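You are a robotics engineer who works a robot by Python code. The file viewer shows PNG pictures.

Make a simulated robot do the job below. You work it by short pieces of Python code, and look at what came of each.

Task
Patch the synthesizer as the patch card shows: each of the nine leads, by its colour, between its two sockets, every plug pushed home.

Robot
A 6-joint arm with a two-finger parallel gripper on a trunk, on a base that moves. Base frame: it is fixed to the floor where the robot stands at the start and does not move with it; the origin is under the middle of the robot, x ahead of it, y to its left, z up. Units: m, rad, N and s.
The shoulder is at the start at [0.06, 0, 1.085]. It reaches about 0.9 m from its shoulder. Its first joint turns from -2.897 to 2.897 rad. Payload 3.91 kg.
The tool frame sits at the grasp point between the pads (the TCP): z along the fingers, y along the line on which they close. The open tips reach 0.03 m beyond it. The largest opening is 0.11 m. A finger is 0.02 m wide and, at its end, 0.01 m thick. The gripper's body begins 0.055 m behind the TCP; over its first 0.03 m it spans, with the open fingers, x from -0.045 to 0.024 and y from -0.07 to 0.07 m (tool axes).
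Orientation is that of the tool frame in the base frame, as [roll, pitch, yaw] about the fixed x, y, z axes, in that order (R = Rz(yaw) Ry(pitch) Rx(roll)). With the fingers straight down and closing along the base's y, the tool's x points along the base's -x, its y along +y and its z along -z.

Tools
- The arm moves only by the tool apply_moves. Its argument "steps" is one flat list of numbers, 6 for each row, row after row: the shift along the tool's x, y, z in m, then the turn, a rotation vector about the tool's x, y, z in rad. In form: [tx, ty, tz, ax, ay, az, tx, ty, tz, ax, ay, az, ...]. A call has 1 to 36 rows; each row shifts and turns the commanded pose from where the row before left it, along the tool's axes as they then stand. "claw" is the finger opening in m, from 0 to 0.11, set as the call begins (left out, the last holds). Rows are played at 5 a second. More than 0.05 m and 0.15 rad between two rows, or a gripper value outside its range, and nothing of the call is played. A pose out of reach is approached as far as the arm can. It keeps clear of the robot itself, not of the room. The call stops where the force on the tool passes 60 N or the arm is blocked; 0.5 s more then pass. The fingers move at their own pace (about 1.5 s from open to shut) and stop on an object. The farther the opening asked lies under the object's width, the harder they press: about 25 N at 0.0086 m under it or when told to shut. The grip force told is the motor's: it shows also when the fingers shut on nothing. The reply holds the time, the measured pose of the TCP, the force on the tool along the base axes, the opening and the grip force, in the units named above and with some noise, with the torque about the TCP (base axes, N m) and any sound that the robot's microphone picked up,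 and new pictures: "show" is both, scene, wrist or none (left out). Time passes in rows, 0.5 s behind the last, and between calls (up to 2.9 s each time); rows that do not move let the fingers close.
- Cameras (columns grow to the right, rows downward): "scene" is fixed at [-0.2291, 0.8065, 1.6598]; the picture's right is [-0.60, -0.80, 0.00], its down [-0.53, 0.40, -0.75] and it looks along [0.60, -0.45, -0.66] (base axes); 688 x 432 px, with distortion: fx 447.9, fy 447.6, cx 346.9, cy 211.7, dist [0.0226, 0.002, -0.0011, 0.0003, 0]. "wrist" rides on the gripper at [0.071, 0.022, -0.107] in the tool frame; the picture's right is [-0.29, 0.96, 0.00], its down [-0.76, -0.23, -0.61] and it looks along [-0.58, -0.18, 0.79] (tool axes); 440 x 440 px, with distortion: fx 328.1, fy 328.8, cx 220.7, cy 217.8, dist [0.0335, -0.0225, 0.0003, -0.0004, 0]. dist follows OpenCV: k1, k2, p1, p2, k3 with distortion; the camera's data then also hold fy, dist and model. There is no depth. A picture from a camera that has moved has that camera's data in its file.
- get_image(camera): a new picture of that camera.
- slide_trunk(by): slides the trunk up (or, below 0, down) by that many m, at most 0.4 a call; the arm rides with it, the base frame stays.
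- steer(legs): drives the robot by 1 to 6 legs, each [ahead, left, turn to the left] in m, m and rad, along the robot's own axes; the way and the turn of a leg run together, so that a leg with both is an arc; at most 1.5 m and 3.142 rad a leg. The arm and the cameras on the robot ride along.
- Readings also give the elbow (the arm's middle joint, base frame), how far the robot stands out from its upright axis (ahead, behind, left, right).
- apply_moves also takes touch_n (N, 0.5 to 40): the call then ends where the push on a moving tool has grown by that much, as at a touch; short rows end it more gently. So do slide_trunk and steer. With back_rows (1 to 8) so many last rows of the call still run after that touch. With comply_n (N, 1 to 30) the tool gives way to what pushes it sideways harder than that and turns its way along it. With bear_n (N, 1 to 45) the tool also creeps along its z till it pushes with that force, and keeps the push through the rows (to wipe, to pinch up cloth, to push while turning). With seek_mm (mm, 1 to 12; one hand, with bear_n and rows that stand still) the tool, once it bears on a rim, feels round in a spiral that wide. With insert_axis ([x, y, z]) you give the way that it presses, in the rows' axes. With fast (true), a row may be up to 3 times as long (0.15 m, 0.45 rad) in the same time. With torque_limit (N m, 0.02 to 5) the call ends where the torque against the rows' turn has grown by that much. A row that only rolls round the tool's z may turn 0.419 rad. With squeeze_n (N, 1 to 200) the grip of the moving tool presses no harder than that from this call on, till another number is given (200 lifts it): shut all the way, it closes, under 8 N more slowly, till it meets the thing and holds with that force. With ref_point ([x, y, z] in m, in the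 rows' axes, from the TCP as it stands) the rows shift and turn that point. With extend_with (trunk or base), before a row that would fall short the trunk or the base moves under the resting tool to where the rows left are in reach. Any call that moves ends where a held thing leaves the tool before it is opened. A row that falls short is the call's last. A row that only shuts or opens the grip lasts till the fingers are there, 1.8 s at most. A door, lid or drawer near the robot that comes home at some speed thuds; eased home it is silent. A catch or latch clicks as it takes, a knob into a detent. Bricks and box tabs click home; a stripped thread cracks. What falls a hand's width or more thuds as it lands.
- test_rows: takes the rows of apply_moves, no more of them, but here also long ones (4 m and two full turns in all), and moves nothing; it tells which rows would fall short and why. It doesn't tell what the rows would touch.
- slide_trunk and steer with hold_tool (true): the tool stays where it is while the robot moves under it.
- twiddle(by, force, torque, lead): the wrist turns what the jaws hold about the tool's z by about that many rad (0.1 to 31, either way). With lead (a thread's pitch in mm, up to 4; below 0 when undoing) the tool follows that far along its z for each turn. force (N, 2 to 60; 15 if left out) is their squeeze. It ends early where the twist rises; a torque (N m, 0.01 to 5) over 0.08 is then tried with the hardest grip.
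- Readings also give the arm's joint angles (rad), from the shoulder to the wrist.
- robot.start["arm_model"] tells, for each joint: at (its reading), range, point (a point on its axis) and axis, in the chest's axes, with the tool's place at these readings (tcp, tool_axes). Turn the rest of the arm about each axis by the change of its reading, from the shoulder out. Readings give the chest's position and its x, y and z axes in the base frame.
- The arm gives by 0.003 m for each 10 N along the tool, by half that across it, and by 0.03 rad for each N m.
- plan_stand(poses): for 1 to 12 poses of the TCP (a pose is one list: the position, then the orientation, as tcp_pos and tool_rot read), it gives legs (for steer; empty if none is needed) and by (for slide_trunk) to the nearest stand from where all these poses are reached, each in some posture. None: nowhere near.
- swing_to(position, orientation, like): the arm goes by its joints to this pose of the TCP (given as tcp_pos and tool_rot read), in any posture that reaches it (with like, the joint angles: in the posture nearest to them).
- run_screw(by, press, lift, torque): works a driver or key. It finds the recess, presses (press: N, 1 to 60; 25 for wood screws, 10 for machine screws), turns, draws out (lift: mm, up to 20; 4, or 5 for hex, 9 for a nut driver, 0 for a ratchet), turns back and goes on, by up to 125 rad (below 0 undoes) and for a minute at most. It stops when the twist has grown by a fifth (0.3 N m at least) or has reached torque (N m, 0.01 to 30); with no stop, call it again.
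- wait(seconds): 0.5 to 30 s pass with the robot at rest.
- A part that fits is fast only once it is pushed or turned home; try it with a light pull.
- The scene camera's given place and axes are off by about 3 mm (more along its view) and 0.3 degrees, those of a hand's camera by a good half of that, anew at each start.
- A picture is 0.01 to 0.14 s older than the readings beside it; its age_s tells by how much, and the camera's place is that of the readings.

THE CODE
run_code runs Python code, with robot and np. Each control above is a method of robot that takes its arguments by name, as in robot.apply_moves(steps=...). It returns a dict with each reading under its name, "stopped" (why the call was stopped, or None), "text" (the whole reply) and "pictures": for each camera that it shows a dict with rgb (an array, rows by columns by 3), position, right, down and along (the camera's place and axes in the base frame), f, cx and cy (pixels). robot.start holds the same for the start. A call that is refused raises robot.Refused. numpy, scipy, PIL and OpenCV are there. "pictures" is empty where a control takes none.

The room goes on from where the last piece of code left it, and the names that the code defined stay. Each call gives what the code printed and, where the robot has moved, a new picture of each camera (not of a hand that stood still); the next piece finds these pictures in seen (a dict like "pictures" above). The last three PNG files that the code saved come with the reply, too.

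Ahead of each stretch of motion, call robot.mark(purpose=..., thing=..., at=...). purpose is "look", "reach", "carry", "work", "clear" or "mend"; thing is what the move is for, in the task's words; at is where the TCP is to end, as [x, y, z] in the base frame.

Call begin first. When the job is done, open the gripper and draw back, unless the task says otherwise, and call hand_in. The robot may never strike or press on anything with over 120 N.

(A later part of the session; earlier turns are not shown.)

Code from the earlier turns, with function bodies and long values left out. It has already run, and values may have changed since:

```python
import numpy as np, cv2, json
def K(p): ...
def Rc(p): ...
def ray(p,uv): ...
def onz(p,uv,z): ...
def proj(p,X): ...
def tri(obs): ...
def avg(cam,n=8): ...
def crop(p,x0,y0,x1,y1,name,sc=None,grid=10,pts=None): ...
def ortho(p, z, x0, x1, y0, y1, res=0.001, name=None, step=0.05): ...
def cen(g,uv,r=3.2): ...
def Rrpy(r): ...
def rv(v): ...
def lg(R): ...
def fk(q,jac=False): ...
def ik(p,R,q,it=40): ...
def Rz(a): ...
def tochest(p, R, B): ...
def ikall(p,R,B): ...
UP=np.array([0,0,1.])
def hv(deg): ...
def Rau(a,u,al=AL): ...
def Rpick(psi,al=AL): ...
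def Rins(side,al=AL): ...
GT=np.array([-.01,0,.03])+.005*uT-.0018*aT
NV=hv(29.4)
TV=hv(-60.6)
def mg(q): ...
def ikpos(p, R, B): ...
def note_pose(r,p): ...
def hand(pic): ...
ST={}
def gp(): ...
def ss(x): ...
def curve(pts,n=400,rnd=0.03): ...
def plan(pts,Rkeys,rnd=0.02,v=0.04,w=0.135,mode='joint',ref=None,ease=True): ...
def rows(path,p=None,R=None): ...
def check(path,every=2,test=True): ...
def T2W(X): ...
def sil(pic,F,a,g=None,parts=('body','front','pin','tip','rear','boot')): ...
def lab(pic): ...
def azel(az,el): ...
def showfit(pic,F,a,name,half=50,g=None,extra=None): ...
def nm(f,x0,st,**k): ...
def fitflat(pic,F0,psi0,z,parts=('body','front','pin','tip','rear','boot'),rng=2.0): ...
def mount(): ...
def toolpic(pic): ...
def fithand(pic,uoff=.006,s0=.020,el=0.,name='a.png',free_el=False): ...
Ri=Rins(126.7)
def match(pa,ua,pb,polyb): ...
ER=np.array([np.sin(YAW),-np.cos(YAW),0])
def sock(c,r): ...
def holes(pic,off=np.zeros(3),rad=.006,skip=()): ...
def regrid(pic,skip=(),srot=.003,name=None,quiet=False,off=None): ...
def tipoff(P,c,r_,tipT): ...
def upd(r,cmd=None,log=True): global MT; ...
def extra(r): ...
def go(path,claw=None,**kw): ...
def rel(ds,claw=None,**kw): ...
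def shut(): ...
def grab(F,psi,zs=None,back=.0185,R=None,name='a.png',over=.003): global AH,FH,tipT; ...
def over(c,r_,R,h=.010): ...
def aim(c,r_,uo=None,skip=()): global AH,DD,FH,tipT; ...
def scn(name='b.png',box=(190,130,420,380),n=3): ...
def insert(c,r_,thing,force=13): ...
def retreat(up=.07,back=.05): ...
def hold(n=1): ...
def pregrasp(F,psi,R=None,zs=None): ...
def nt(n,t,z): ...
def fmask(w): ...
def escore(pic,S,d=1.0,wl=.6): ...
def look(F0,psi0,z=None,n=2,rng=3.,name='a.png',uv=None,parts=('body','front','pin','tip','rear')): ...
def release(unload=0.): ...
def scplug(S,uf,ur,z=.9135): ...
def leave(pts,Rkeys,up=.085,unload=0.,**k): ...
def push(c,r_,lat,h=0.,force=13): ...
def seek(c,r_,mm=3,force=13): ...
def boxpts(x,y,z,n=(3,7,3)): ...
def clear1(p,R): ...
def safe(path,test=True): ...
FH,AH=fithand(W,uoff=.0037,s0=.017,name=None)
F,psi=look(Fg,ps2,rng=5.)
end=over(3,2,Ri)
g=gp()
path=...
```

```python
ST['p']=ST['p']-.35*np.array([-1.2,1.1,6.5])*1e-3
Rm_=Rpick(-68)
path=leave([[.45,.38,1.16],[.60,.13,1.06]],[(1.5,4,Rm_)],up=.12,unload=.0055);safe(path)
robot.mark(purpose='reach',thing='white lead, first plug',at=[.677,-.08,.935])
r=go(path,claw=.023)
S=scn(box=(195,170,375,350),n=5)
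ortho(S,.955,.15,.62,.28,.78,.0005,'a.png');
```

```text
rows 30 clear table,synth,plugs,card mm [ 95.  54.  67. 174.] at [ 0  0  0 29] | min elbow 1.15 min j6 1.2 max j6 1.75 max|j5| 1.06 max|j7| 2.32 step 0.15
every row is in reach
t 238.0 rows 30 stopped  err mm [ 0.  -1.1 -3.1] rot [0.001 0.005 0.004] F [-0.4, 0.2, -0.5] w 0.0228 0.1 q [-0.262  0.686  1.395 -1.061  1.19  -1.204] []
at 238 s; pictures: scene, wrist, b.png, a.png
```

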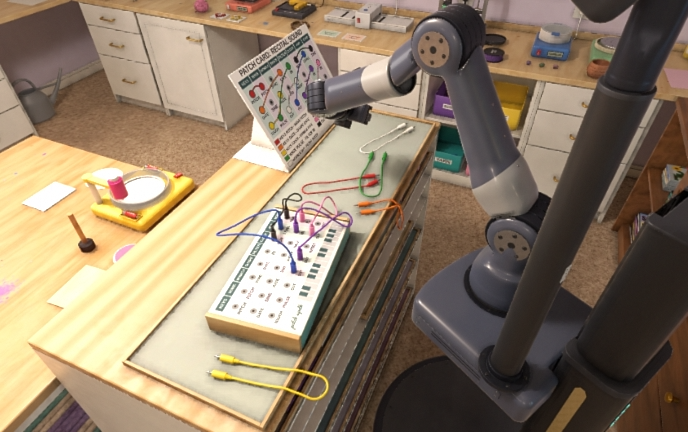

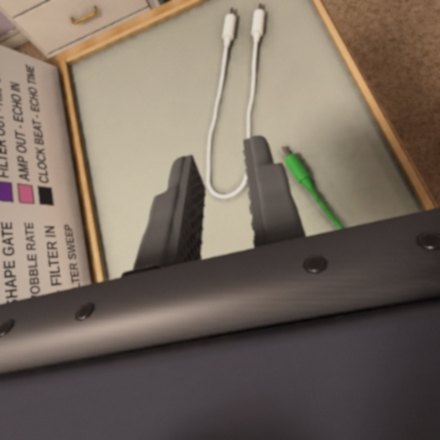

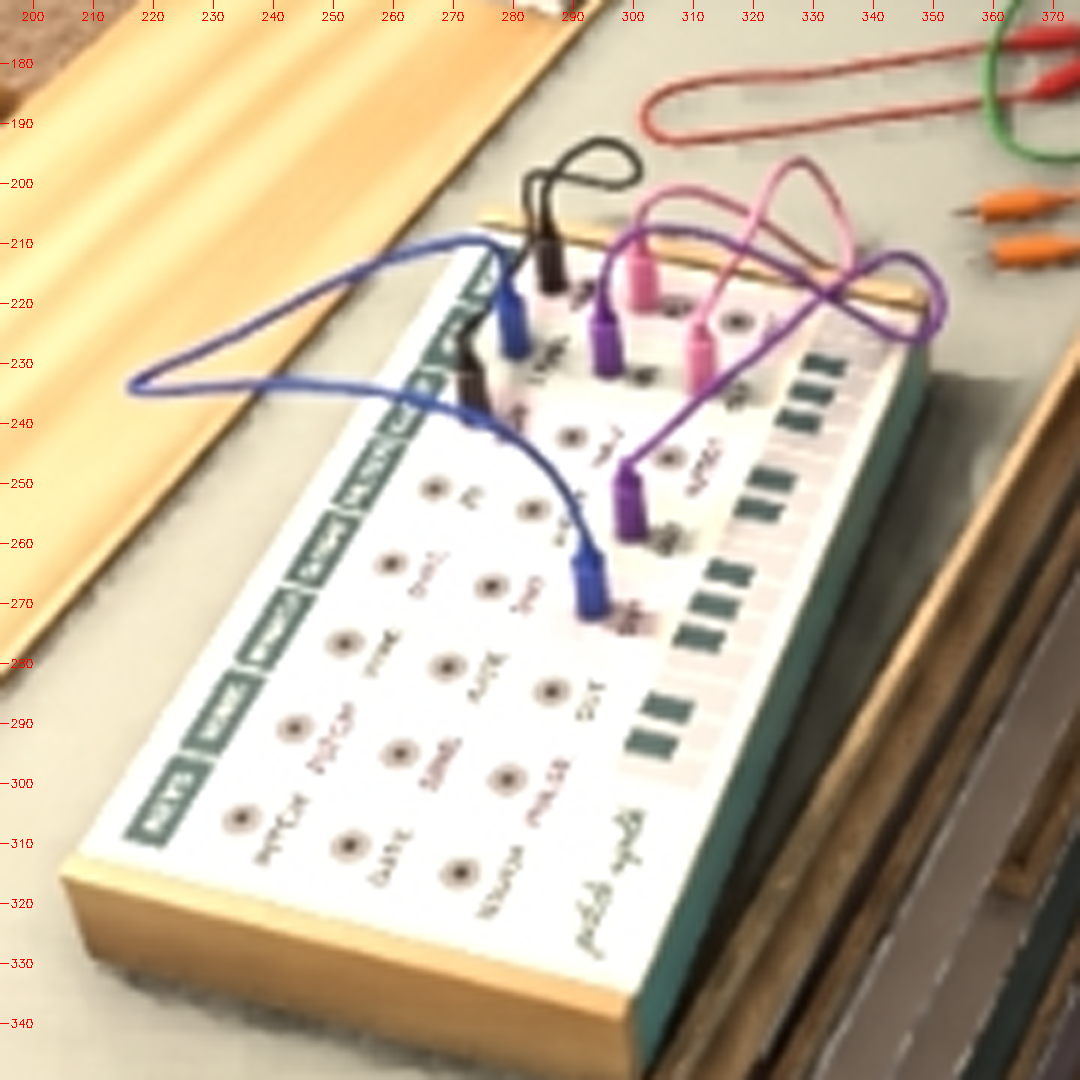

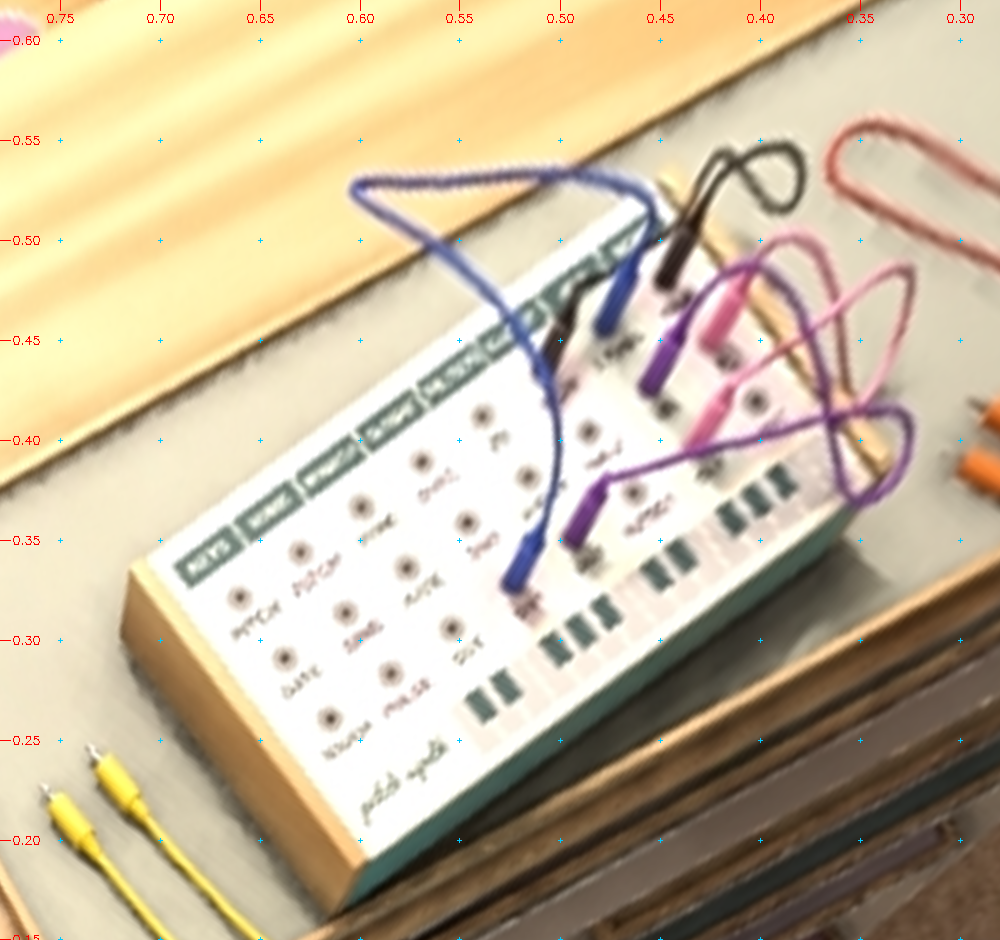

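```python
W=avg('wrist',3)
Fw,psw,sc=fitflat(W,onz(W,(231,15),.9125),-87,.9125,parts=('body','front','rear','boot'),rng=3.);print(Fw,psw,sc);showfit(W,Fw,hv(psw),'c.png',half=30)
for z in(.98,1.0,1.02,1.04): X=onz(S,(217,234),z);print(z,(X@NV).round(3),(X@TV).round(3))
pre,R=pregrasp(Fw,psw)
path=plan([pre-.04*R[:,2]+.02*UP,pre],[(0,1.5,R)],rnd=.02);safe(path,False)
r=go(path,claw=.023)
F,psi=look(Fw,psw,rng=4.)
```

```text
[ 0.67993589 -0.1151608   0.9125    ] -84.48496156899047 3.6237426288770274
0.98 0.734 -0.286
1.0 0.718 -0.302
1.02 0.703 -0.317
1.04 0.687 -0.333
rows 9 clear table,synth,plugs,card mm [ 31. 215. 207. 132.] at [8 0 0 8] | min elbow 0.89 min j6 1.12 max j6 1.18 max|j5| 1.09 max|j7| 1.28 step 0.09
t 240.2 rows 9 stopped  err mm [-1.3 -1.  -3.4] rot [-0.001  0.     0.   ] F [0.0, -0.7, -0.2] w 0.0228 0.1 q [ 0.129  1.166  0.909 -1.094  1.117 -1.25 ] []
plug [ 0.6788 -0.1136  0.9122] -84.9 score 3.17 shift [1.4 0.2 0. ]
at 240 s; pictures: scene, wrist, c.png, a.png
```

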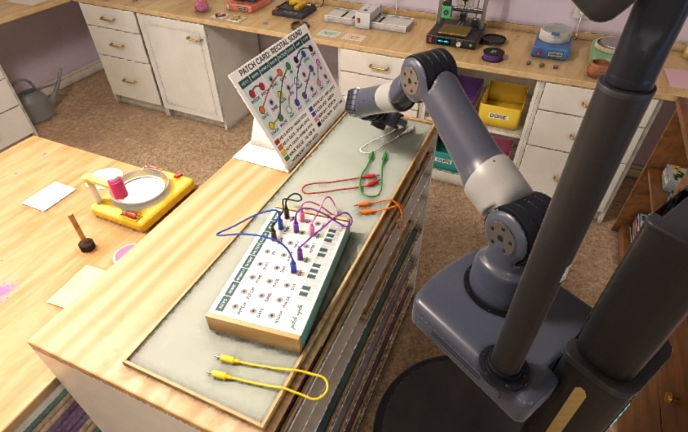

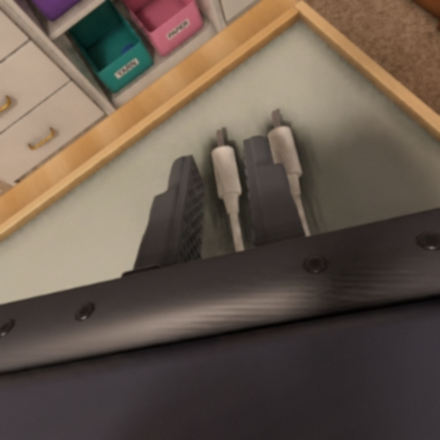

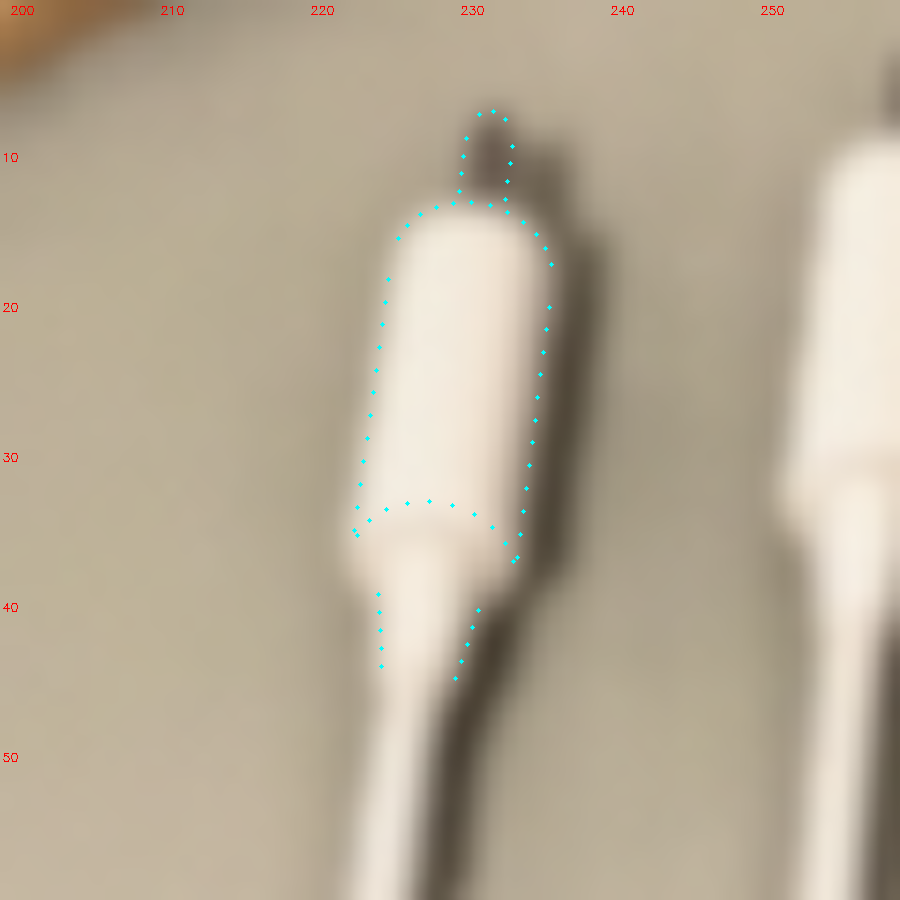

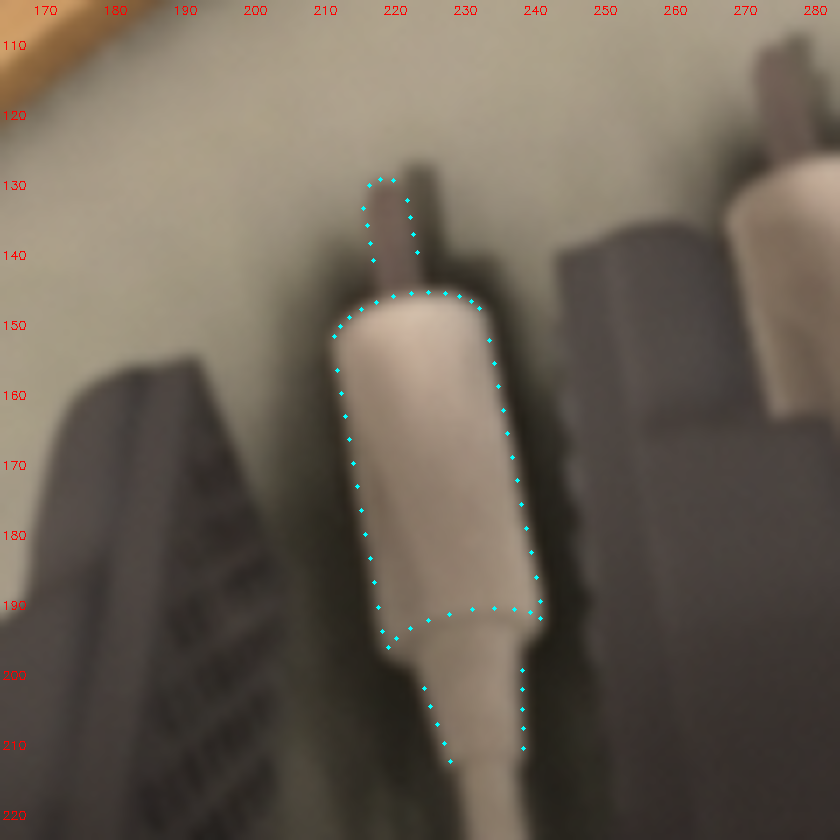

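```python
import inspect
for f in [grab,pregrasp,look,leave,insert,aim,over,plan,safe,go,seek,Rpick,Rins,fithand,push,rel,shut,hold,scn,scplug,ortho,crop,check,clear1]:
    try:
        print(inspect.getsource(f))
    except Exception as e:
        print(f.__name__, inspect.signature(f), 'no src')
print(F,psi,ST)
scn()
```

```text
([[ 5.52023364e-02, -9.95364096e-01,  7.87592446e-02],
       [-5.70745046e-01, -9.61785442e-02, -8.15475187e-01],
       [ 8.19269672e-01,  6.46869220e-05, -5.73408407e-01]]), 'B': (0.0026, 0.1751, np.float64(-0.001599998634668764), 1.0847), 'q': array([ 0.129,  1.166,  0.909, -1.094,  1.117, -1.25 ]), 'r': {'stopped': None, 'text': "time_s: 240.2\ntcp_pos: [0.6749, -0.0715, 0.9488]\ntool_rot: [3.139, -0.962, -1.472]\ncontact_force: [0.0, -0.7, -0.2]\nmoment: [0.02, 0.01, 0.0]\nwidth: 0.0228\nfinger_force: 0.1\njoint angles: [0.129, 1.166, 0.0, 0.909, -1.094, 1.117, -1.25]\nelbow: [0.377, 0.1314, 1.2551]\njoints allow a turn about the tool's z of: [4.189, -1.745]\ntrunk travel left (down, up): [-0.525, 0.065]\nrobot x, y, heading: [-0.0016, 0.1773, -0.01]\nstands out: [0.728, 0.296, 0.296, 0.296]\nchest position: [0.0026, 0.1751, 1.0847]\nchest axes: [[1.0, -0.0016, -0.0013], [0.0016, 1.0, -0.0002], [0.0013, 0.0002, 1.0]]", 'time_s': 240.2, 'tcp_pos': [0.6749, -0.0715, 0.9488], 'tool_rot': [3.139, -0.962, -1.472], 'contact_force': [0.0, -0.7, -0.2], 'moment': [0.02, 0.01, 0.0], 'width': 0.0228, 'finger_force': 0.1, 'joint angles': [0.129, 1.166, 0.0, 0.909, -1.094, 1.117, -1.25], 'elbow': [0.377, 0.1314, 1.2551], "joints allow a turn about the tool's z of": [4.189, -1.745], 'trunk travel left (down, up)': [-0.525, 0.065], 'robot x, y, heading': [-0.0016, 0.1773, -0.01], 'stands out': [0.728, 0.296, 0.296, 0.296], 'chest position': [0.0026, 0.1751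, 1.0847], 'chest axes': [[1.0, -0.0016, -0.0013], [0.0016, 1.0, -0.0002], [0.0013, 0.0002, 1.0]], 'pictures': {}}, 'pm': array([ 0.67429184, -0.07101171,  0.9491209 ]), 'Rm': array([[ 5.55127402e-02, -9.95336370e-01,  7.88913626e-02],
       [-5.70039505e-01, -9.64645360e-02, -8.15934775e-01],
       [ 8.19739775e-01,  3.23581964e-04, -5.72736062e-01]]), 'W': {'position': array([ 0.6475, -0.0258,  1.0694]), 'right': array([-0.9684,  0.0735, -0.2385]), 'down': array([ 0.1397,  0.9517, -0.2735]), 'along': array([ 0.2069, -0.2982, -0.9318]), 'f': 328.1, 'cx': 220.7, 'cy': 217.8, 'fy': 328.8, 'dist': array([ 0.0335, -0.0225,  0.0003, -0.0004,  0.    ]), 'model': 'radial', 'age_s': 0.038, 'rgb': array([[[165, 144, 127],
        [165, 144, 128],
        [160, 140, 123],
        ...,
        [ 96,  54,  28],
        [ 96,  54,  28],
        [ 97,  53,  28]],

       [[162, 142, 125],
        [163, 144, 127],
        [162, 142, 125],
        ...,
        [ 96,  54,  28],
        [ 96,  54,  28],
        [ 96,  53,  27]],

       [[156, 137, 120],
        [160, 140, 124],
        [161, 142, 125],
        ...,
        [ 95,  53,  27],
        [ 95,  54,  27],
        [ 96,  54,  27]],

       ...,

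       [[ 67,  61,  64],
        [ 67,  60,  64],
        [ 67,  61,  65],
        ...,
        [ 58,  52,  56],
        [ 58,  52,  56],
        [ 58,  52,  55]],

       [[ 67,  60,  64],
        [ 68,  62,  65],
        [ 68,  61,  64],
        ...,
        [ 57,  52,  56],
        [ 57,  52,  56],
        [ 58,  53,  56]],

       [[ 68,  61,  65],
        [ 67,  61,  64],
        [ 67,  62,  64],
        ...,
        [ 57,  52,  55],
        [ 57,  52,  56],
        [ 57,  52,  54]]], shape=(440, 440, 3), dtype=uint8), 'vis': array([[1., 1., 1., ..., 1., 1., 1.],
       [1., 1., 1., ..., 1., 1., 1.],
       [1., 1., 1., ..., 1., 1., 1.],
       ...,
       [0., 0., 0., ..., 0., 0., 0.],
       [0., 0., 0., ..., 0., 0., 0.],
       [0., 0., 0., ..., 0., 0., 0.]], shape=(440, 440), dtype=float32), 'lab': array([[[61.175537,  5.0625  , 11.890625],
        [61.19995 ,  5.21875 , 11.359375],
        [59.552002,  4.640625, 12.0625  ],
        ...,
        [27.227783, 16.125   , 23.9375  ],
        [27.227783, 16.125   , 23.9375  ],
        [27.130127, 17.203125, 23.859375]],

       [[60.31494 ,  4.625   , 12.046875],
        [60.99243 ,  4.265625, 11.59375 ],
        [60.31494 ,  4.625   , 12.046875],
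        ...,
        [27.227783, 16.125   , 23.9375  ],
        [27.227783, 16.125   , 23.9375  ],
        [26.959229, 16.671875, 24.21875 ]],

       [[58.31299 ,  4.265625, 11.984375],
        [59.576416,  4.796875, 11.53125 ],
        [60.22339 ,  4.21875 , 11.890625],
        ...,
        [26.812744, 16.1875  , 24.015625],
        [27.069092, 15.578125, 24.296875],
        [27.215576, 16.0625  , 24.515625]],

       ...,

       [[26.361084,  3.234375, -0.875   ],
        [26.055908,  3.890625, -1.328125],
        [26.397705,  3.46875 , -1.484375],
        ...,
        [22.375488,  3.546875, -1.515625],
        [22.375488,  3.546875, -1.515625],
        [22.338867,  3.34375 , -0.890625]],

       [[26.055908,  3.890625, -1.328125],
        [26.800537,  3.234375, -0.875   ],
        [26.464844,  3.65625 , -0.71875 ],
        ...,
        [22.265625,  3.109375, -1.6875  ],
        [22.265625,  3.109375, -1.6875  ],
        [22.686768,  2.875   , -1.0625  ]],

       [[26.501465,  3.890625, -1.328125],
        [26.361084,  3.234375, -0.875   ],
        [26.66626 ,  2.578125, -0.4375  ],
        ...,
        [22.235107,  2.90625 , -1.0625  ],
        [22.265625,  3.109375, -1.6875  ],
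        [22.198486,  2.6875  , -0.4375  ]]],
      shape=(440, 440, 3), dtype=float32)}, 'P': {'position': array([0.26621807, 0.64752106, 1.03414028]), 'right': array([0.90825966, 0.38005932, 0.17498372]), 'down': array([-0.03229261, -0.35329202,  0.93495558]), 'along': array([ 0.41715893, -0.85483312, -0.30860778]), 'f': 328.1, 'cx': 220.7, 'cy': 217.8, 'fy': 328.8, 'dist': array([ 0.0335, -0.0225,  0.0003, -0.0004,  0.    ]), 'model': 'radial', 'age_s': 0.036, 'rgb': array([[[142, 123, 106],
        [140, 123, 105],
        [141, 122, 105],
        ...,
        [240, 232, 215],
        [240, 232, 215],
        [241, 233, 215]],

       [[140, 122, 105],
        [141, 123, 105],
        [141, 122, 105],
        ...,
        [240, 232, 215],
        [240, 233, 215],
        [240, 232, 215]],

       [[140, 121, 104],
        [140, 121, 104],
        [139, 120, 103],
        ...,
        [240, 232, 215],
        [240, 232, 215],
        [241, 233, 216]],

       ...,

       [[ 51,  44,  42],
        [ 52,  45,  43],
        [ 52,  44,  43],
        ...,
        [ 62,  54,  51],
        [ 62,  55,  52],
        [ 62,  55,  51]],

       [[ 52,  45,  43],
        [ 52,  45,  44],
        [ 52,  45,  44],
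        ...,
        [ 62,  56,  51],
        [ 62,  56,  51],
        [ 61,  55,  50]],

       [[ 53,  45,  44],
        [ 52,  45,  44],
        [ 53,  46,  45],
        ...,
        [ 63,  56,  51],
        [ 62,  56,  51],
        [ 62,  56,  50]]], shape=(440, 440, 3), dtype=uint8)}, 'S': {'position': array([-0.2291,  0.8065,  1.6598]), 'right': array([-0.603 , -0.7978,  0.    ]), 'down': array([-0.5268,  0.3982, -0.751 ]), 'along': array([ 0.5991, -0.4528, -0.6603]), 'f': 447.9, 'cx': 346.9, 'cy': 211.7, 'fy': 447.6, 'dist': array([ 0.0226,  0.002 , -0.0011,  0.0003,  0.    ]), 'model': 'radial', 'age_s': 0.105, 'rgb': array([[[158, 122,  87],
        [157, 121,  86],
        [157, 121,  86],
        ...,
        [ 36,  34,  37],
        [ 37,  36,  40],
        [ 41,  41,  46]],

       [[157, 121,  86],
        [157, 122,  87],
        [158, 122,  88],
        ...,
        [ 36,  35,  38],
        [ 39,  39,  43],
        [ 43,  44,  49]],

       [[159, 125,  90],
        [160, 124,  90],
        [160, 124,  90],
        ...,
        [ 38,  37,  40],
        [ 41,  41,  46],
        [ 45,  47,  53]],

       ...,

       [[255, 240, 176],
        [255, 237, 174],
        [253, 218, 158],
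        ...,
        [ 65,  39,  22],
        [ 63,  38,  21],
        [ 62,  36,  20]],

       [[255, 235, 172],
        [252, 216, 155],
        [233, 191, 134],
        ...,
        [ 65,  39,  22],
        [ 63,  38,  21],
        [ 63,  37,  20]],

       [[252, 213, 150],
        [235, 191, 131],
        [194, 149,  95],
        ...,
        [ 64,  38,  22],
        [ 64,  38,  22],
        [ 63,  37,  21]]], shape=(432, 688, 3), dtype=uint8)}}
at 240 s; pictures: b.png
```

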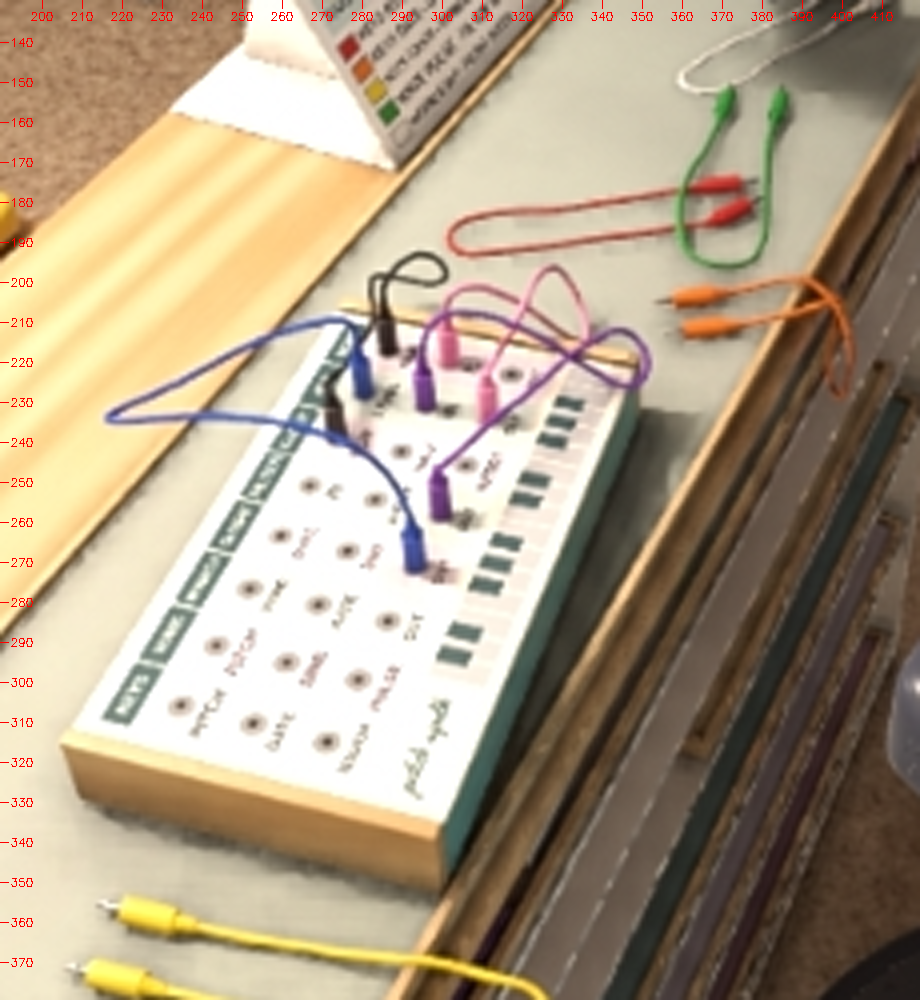

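```python
grab(F,psi,back=.019,name='c.png')
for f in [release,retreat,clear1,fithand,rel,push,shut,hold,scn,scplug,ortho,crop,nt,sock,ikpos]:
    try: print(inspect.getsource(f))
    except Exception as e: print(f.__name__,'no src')
```

```text
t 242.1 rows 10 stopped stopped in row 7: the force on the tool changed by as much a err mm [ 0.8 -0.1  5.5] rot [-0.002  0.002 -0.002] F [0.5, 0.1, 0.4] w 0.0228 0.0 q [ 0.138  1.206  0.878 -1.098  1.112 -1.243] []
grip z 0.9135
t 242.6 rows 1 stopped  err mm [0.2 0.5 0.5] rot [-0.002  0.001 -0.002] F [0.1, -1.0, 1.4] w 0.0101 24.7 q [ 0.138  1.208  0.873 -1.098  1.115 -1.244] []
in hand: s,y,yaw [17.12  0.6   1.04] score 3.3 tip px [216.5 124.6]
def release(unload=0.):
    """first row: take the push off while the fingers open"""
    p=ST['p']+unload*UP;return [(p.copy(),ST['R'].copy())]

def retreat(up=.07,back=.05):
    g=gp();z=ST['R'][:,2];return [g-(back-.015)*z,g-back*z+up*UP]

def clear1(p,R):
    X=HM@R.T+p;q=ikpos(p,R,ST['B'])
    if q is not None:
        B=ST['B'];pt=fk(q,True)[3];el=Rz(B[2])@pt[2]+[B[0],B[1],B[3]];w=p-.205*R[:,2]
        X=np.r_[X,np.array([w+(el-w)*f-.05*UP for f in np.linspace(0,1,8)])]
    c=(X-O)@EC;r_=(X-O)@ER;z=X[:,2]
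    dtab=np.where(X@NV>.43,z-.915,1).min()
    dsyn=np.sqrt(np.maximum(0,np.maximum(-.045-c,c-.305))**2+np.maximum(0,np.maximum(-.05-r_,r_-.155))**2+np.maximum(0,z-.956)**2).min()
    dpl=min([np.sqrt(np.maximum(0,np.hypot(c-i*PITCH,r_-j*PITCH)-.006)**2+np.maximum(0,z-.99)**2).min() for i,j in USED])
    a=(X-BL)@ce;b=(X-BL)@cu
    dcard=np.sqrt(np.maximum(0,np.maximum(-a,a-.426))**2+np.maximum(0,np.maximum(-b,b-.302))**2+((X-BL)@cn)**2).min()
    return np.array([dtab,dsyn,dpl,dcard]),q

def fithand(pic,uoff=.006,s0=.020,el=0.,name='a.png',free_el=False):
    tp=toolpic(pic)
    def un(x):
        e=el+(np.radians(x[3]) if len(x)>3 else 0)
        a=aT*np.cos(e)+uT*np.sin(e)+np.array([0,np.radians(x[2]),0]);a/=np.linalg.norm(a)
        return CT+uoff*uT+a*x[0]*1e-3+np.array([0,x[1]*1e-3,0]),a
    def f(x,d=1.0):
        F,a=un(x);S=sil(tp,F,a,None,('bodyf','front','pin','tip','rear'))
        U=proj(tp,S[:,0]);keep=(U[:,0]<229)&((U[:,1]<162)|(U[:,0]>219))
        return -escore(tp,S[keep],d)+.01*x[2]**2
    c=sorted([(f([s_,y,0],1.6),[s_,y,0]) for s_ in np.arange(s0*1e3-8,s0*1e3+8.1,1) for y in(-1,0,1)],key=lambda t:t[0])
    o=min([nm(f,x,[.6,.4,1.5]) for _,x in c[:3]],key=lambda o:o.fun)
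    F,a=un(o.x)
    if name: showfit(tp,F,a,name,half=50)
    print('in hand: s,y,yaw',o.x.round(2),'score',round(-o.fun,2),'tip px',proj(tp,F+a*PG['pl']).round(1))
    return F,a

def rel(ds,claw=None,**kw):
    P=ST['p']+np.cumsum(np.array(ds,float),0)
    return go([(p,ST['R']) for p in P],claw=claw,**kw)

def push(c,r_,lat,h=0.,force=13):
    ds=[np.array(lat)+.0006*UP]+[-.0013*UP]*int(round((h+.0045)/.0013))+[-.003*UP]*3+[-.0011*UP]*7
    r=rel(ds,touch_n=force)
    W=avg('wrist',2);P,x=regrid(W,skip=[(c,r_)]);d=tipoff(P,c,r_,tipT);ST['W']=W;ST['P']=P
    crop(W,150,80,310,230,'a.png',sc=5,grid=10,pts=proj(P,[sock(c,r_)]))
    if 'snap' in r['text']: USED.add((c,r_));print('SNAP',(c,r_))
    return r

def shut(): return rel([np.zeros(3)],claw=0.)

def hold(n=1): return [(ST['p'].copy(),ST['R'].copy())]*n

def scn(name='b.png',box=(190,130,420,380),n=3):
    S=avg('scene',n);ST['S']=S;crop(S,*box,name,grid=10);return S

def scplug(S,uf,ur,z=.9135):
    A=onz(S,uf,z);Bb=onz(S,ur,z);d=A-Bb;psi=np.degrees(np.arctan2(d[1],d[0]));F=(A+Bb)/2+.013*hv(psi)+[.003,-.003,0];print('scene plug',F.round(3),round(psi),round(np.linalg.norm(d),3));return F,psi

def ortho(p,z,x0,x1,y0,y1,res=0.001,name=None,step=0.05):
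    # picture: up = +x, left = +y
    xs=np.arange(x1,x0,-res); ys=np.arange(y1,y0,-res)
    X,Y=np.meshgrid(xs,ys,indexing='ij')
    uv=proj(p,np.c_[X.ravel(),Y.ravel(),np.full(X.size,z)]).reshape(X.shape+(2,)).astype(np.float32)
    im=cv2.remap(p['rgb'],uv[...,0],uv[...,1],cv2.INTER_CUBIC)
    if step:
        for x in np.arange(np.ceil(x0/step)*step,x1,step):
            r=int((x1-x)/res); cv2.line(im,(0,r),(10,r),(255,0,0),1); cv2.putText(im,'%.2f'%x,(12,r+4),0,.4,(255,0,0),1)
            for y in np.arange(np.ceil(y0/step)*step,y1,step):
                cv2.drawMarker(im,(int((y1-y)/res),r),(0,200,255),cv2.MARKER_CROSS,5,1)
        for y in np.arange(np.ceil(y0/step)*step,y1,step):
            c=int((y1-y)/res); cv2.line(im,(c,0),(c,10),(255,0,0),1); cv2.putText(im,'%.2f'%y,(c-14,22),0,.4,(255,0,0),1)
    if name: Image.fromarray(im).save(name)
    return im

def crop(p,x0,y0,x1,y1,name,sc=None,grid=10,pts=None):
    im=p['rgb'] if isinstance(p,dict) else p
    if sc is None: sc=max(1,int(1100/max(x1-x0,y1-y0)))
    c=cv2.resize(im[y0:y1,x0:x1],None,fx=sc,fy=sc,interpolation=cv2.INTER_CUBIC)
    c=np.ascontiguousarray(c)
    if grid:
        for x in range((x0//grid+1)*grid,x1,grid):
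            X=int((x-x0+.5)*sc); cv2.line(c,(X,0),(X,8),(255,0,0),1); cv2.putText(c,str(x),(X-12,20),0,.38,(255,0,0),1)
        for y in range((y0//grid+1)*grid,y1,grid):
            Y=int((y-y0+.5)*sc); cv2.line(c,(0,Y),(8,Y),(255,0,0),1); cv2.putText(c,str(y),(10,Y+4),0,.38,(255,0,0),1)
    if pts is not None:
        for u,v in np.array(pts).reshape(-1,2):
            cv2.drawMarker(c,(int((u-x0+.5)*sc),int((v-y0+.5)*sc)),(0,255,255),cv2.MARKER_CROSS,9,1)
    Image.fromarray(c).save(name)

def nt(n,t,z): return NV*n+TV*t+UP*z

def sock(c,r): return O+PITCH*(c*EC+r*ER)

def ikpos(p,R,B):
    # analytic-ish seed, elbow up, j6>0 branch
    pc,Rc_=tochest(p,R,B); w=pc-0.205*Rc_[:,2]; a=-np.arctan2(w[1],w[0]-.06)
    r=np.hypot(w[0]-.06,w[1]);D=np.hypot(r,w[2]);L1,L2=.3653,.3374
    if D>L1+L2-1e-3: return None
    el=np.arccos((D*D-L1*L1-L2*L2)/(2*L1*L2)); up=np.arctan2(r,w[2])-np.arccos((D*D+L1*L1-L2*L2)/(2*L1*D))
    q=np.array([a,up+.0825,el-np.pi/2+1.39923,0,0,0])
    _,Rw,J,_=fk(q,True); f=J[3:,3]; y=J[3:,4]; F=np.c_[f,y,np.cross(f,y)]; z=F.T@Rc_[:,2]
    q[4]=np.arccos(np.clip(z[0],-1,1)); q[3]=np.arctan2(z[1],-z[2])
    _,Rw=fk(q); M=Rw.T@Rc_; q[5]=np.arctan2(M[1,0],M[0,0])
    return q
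at 243 s; pictures: scene, wrist, c.png
```

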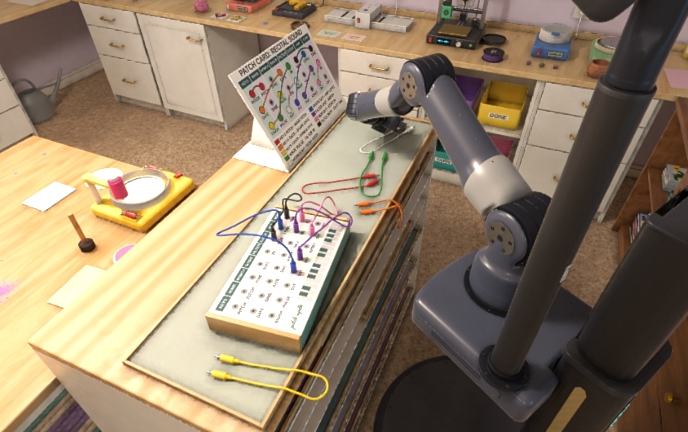

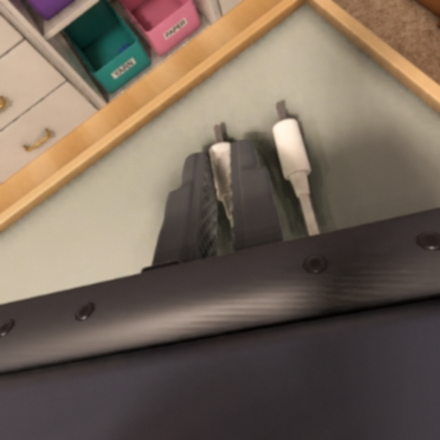

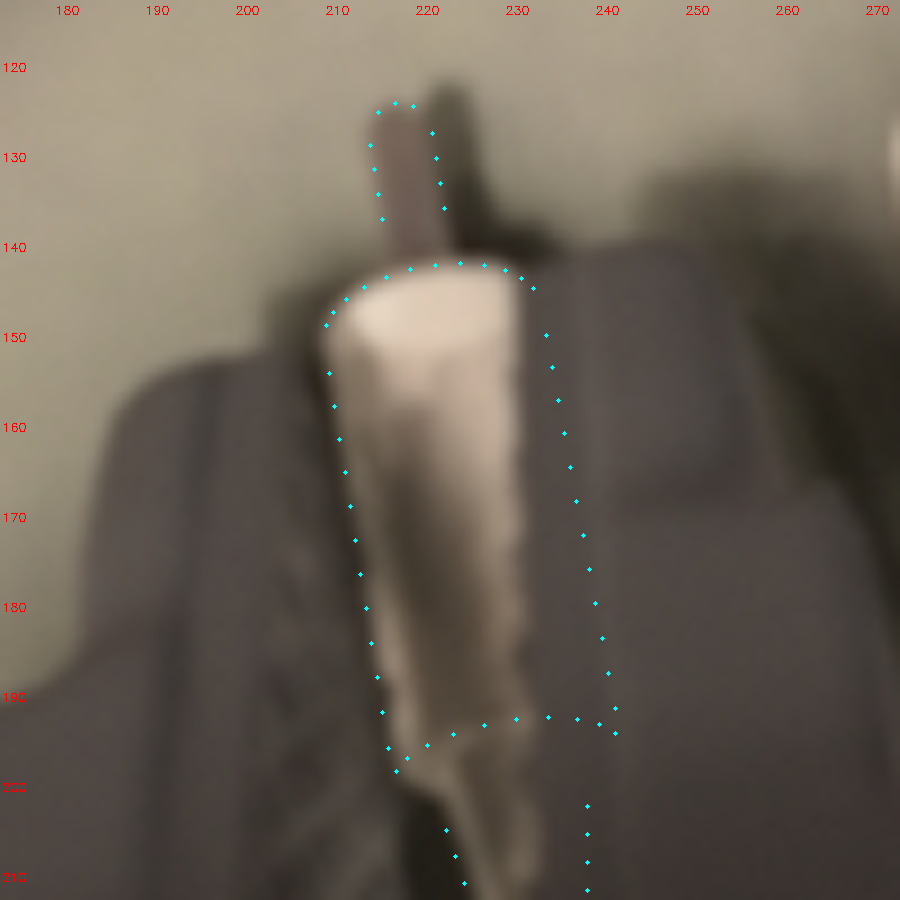

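```python
def Rcar(az,pitch):
    z=np.cos(np.radians(pitch))*hv(az)-np.sin(np.radians(pitch))*UP;x=hv(az+90);return np.c_[x,np.cross(z,x),z]
def toNT(X): X=np.array(X);return np.round([X@NV,X@TV,X[2]],3)
def shaped(path,k=3):
    P=[(ST['p'],ST['R'])]*k+list(path)+[path[-1]]*k
    return [((P[i][0]+P[i+k][0])/2,rv(lg(P[i+k][1]@P[i][1].T)*.5)@P[i][1]) for i in range(len(P)-k)]
g=gp();print(toNT(g))
Rw=Rcar(54,22)
pts=[g+.05*UP,nt(.535,.40,1.20),nt(.55,.36,1.30),nt(.71,.0,1.31),nt(.85,-.22,1.30),nt(.875,-.46,1.29)]
path=plan(pts,[(1,5.3,Rw)],rnd=.05,v=.045)
print(len(path));safe(path)
for p,R in path[::3]:
    print(toNT(p+R@GT),ikpos(p,R,ST['B']).round(2),'plug axis',(R@AH).round(2))
```

```text
[0.545 0.416 0.913]
38
rows 38 clear table,synth,plugs,card mm [ 34. 294. 290. 135.] at [ 0  0 30  0] | min elbow 0.51 min j6 0.49 max j6 1.36 max|j5| 1.09 max|j7| 1.6 step 0.17
every row is in reach
[0.545 0.415 0.935] [ 0.14  1.16  0.89 -1.09  1.12 -1.27] plug axis [ 0.07 -1.    0.  ]
[0.541 0.409 1.058] [ 0.16  0.92  0.93 -0.93  1.14 -1.35] plug axis [ 0.04 -1.   -0.09]
[0.538 0.4   1.166] [ 0.2   0.74  0.86 -0.7   1.18 -1.39] plug axis [-0.   -0.96 -0.26]
[0.546 0.371 1.257] [ 0.22  0.64  0.71 -0.45  1.3  -1.34] plug axis [-0.02 -0.88 -0.48]
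[0.574 0.306 1.299] [ 0.18  0.53  0.72 -0.25  1.35 -1.08] plug axis [-0.   -0.71 -0.7 ]
[0.61  0.224 1.304] [ 0.09  0.42  0.86 -0.1   1.28 -0.75] plug axis [ 0.03 -0.47 -0.88]
[0.647 0.143 1.306] [-0.01  0.35  0.98  0.05  1.18 -0.43] plug axis [ 0.06 -0.17 -0.98]
[0.683 0.061 1.308] [-0.12  0.31  1.07  0.19  1.06 -0.11] plug axis [ 0.07  0.16 -0.98]
[ 0.725 -0.021  1.308] [-0.25  0.32  1.11  0.32  0.92  0.19] plug axis [ 0.07  0.46 -0.88]
[ 0.776 -0.104  1.305] [-0.39  0.4   1.09  0.44  0.76  0.47] plug axis [ 0.04  0.71 -0.7 ]
[ 0.83  -0.196  1.301] [-0.53  0.53  0.98  0.54  0.62  0.73] plug axis [ 0.01  0.88 -0.47]
[ 0.859 -0.313  1.296] [-0.72  0.65  0.87  0.45  0.49  1.08] plug axis [-0.01  0.96 -0.29]
[ 0.873 -0.445  1.291] [-0.94  0.84  0.56  0.01  0.55  1.56] plug axis [-0.01  0.96 -0.29]
at 243 s; pictures: scene, wrist
```

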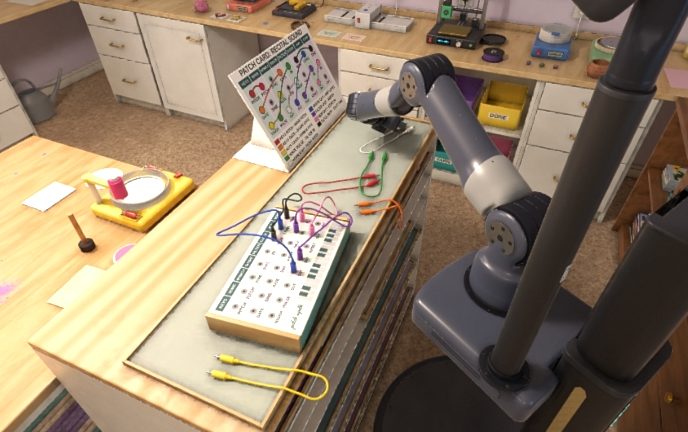

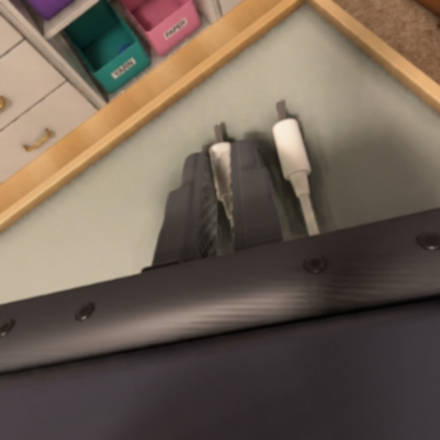

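```python
def Rrad(P,pitch,roll):
    """tool leaning away from the shoulder; roll 0: camera toward the robot/below, +90: camera on the left"""
    d=np.array(P)[:2]-[.06,.175];az=np.degrees(np.arctan2(d[1],d[0]))
    z=np.cos(np.radians(pitch))*hv(az)-np.sin(np.radians(pitch))*UP;l=hv(az+90);dn=np.cross(z,l);dn*=np.sign(-dn[2]) if abs(dn[2])>1e-6 else 1
    x=np.cos(np.radians(roll))*dn+np.sin(np.radians(roll))*l;return np.c_[x,np.cross(z,x),z]
pts=[g+.05*UP,nt(.535,.40,1.19),nt(.55,.35,1.285),nt(.67,.03,1.29),nt(.84,-.22,1.295),nt(.875,-.46,1.285)]
Rw=Rrad(pts[5],22,90)
path=plan(pts,[(1,3,Rrad(pts[2],52,-75)),(3,4,Rrad(pts[3],80,10)),(4,5.6,Rw)],rnd=.05,v=.045)
print(len(path));safe(path)
for i,(p,R) in list(enumerate(path))[::3]:
    print(i,toNT(p+R@GT),ikpos(p,R,ST['B']).round(2),'plug axis',(R@AH).round(2))
```

```text
38
rows 38 clear table,synth,plugs,card mm [ 35. 294. 297. 135.] at [ 0  0 32  0] | min elbow 0.48 min j6 0.48 max j6 1.82 max|j5| 1.09 max|j7| 1.6 step 0.16
every row is in reach
0 [0.545 0.415 0.936] [ 0.14  1.16  0.89 -1.09  1.12 -1.27] plug axis [ 0.07 -1.    0.  ]
3 [0.542 0.41  1.044] [ 0.18  0.96  0.86 -0.84  1.18 -1.38] plug axis [-0.02 -0.99 -0.17]
6 [0.538 0.404 1.124] [ 0.25  0.8   0.82 -0.53  1.19 -1.39] plug axis [-0.06 -0.91 -0.42]
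9 [0.54  0.388 1.201] [ 0.33  0.64  0.83 -0.22  1.15 -1.37] plug axis [ 0.02 -0.77 -0.64]
12 [0.559 0.326 1.275] [ 0.31  0.47  0.91 -0.01  1.12 -1.25] plug axis [ 0.15 -0.62 -0.77]
15 [0.593 0.234 1.287] [ 0.16  0.44  0.86  0.01  1.34 -0.83] plug axis [-0.02 -0.41 -0.91]
18 [0.625 0.15  1.288] [ 0.01  0.49  0.74  0.01  1.57 -0.38] plug axis [-0.23 -0.18 -0.96]
21 [0.664 0.053 1.29 ] [-0.19  0.61  0.53  0.    1.81  0.1 ] plug axis [-0.41 -0.   -0.91]
24 [ 0.727 -0.053  1.292] [-0.39  0.61  0.55  0.03  1.63  0.42] plug axis [-0.29  0.17 -0.94]
27 [ 0.784 -0.139  1.293] [-0.51  0.59  0.67  0.11  1.26  0.69] plug axis [-0.14  0.46 -0.87]
30 [ 0.83  -0.219  1.294] [-0.61  0.61  0.77  0.22  0.9   0.91] plug axis [-0.05  0.74 -0.67]
33 [ 0.854 -0.317  1.291] [-0.74  0.65  0.84  0.31  0.57  1.14] plug axis [-0.02  0.92 -0.39]
36 [ 0.873 -0.444  1.286] [-0.94  0.84  0.59  0.01  0.53  1.56] plug axis [-0.01  0.96 -0.29]
at 243 s; pictures: scene, wrist
```

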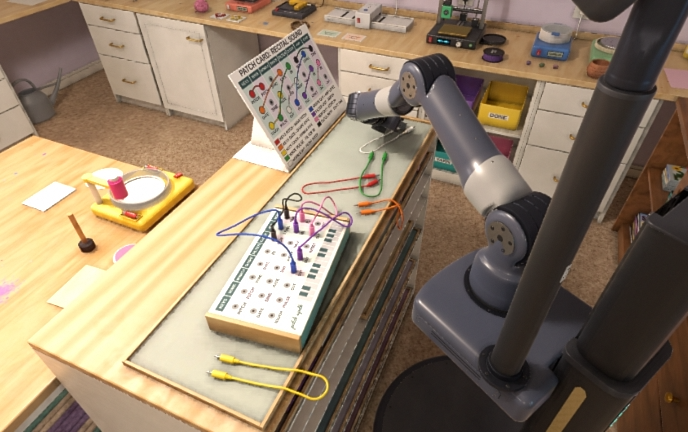

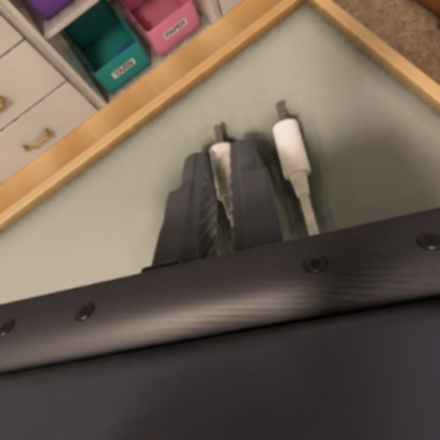

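```python
path=plan(pts,[(1,3,Rrad(pts[2],52,-75)),(3,4,Rrad(pts[3],76,10)),(4,5.7,Rw)],rnd=.05,v=.049,w=.147)
print(len(path))
if len(path)<=33: path=shaped(path)
elif len(path)<=34: path=shaped(path,2)
st=np.array(rows(path)).reshape(-1,6);print(len(path),np.linalg.norm(st[:,:3],axis=1).max(),np.linalg.norm(st[:,3:],axis=1).max())
assert len(path)<=36
robot.mark(purpose='carry',thing='white lead',at=[float(x) for x in path[-1][0]])
go(path)
S=scn(box=(100,0,380,330),n=1)
```

```text
35
35 0.0483057420235033 0.1353272561755689
t 250.8 rows 35 stopped  err mm [-1.2 -1.6  3. ] rot [-0.     0.001 -0.001] F [-0.1, -0.3, 0.2] w 0.0101 25.5 q [-0.956  0.86   0.532 -0.023  0.562  1.595] []
at 251 s; pictures: scene, wrist, b.png
```

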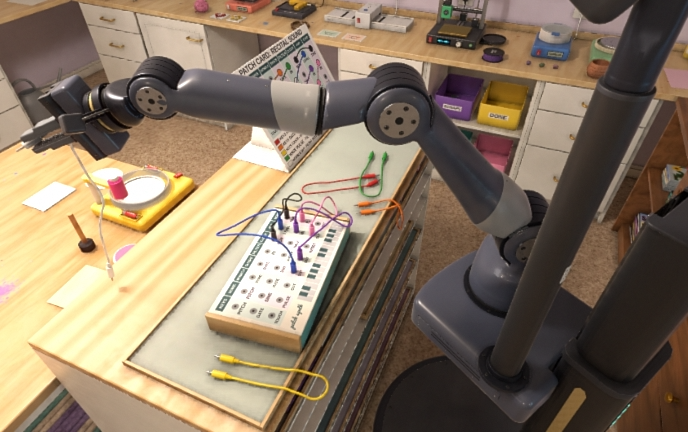

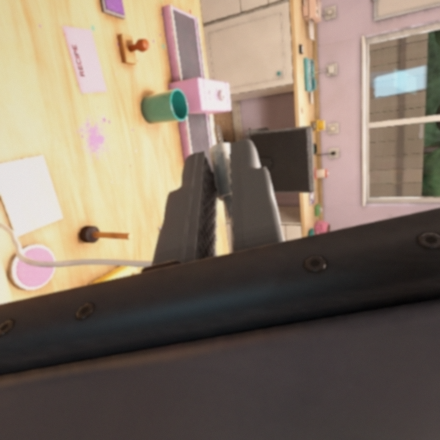

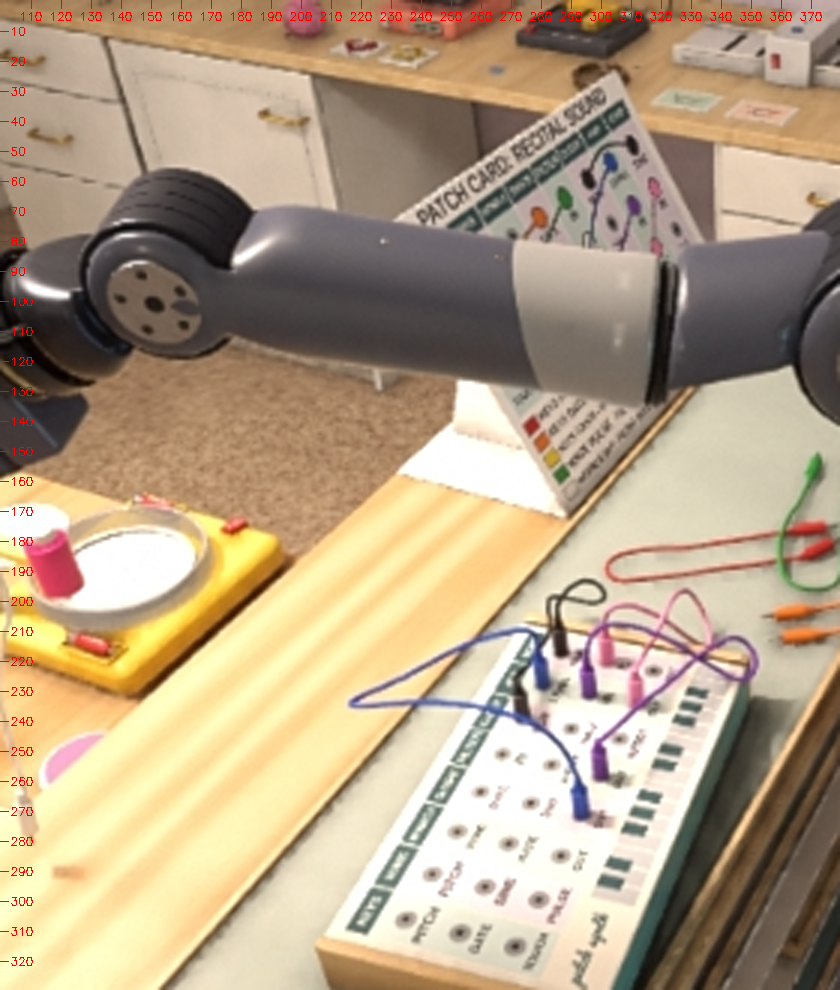

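```python
S=avg('scene',3);ST['S']=S
crop(S,10,100,190,330,'b.png',grid=10)
for z in (.90,.91,.92,.93,.94,.95,.96): print(z,toNT(onz(S,(112,283),z)))
print('shadow',toNT(onz(S,(123,290),.898)),'grip',toNT(gp()))
W=avg('wrist',2);crop(W,0,150,200,350,'a.png')
```

```text
0.9 [ 0.914 -0.44   0.9  ]
0.91 [ 0.904 -0.445  0.91 ]
0.92 [ 0.895 -0.45   0.92 ]
0.93 [ 0.885 -0.455  0.93 ]
0.94 [ 0.876 -0.46   0.94 ]
0.95 [ 0.866 -0.465  0.95 ]
0.96 [ 0.857 -0.47   0.96 ]
shadow [ 0.88  -0.445  0.898] grip [ 0.874 -0.46   1.286]
at 255 s; pictures: b.png, a.png
```

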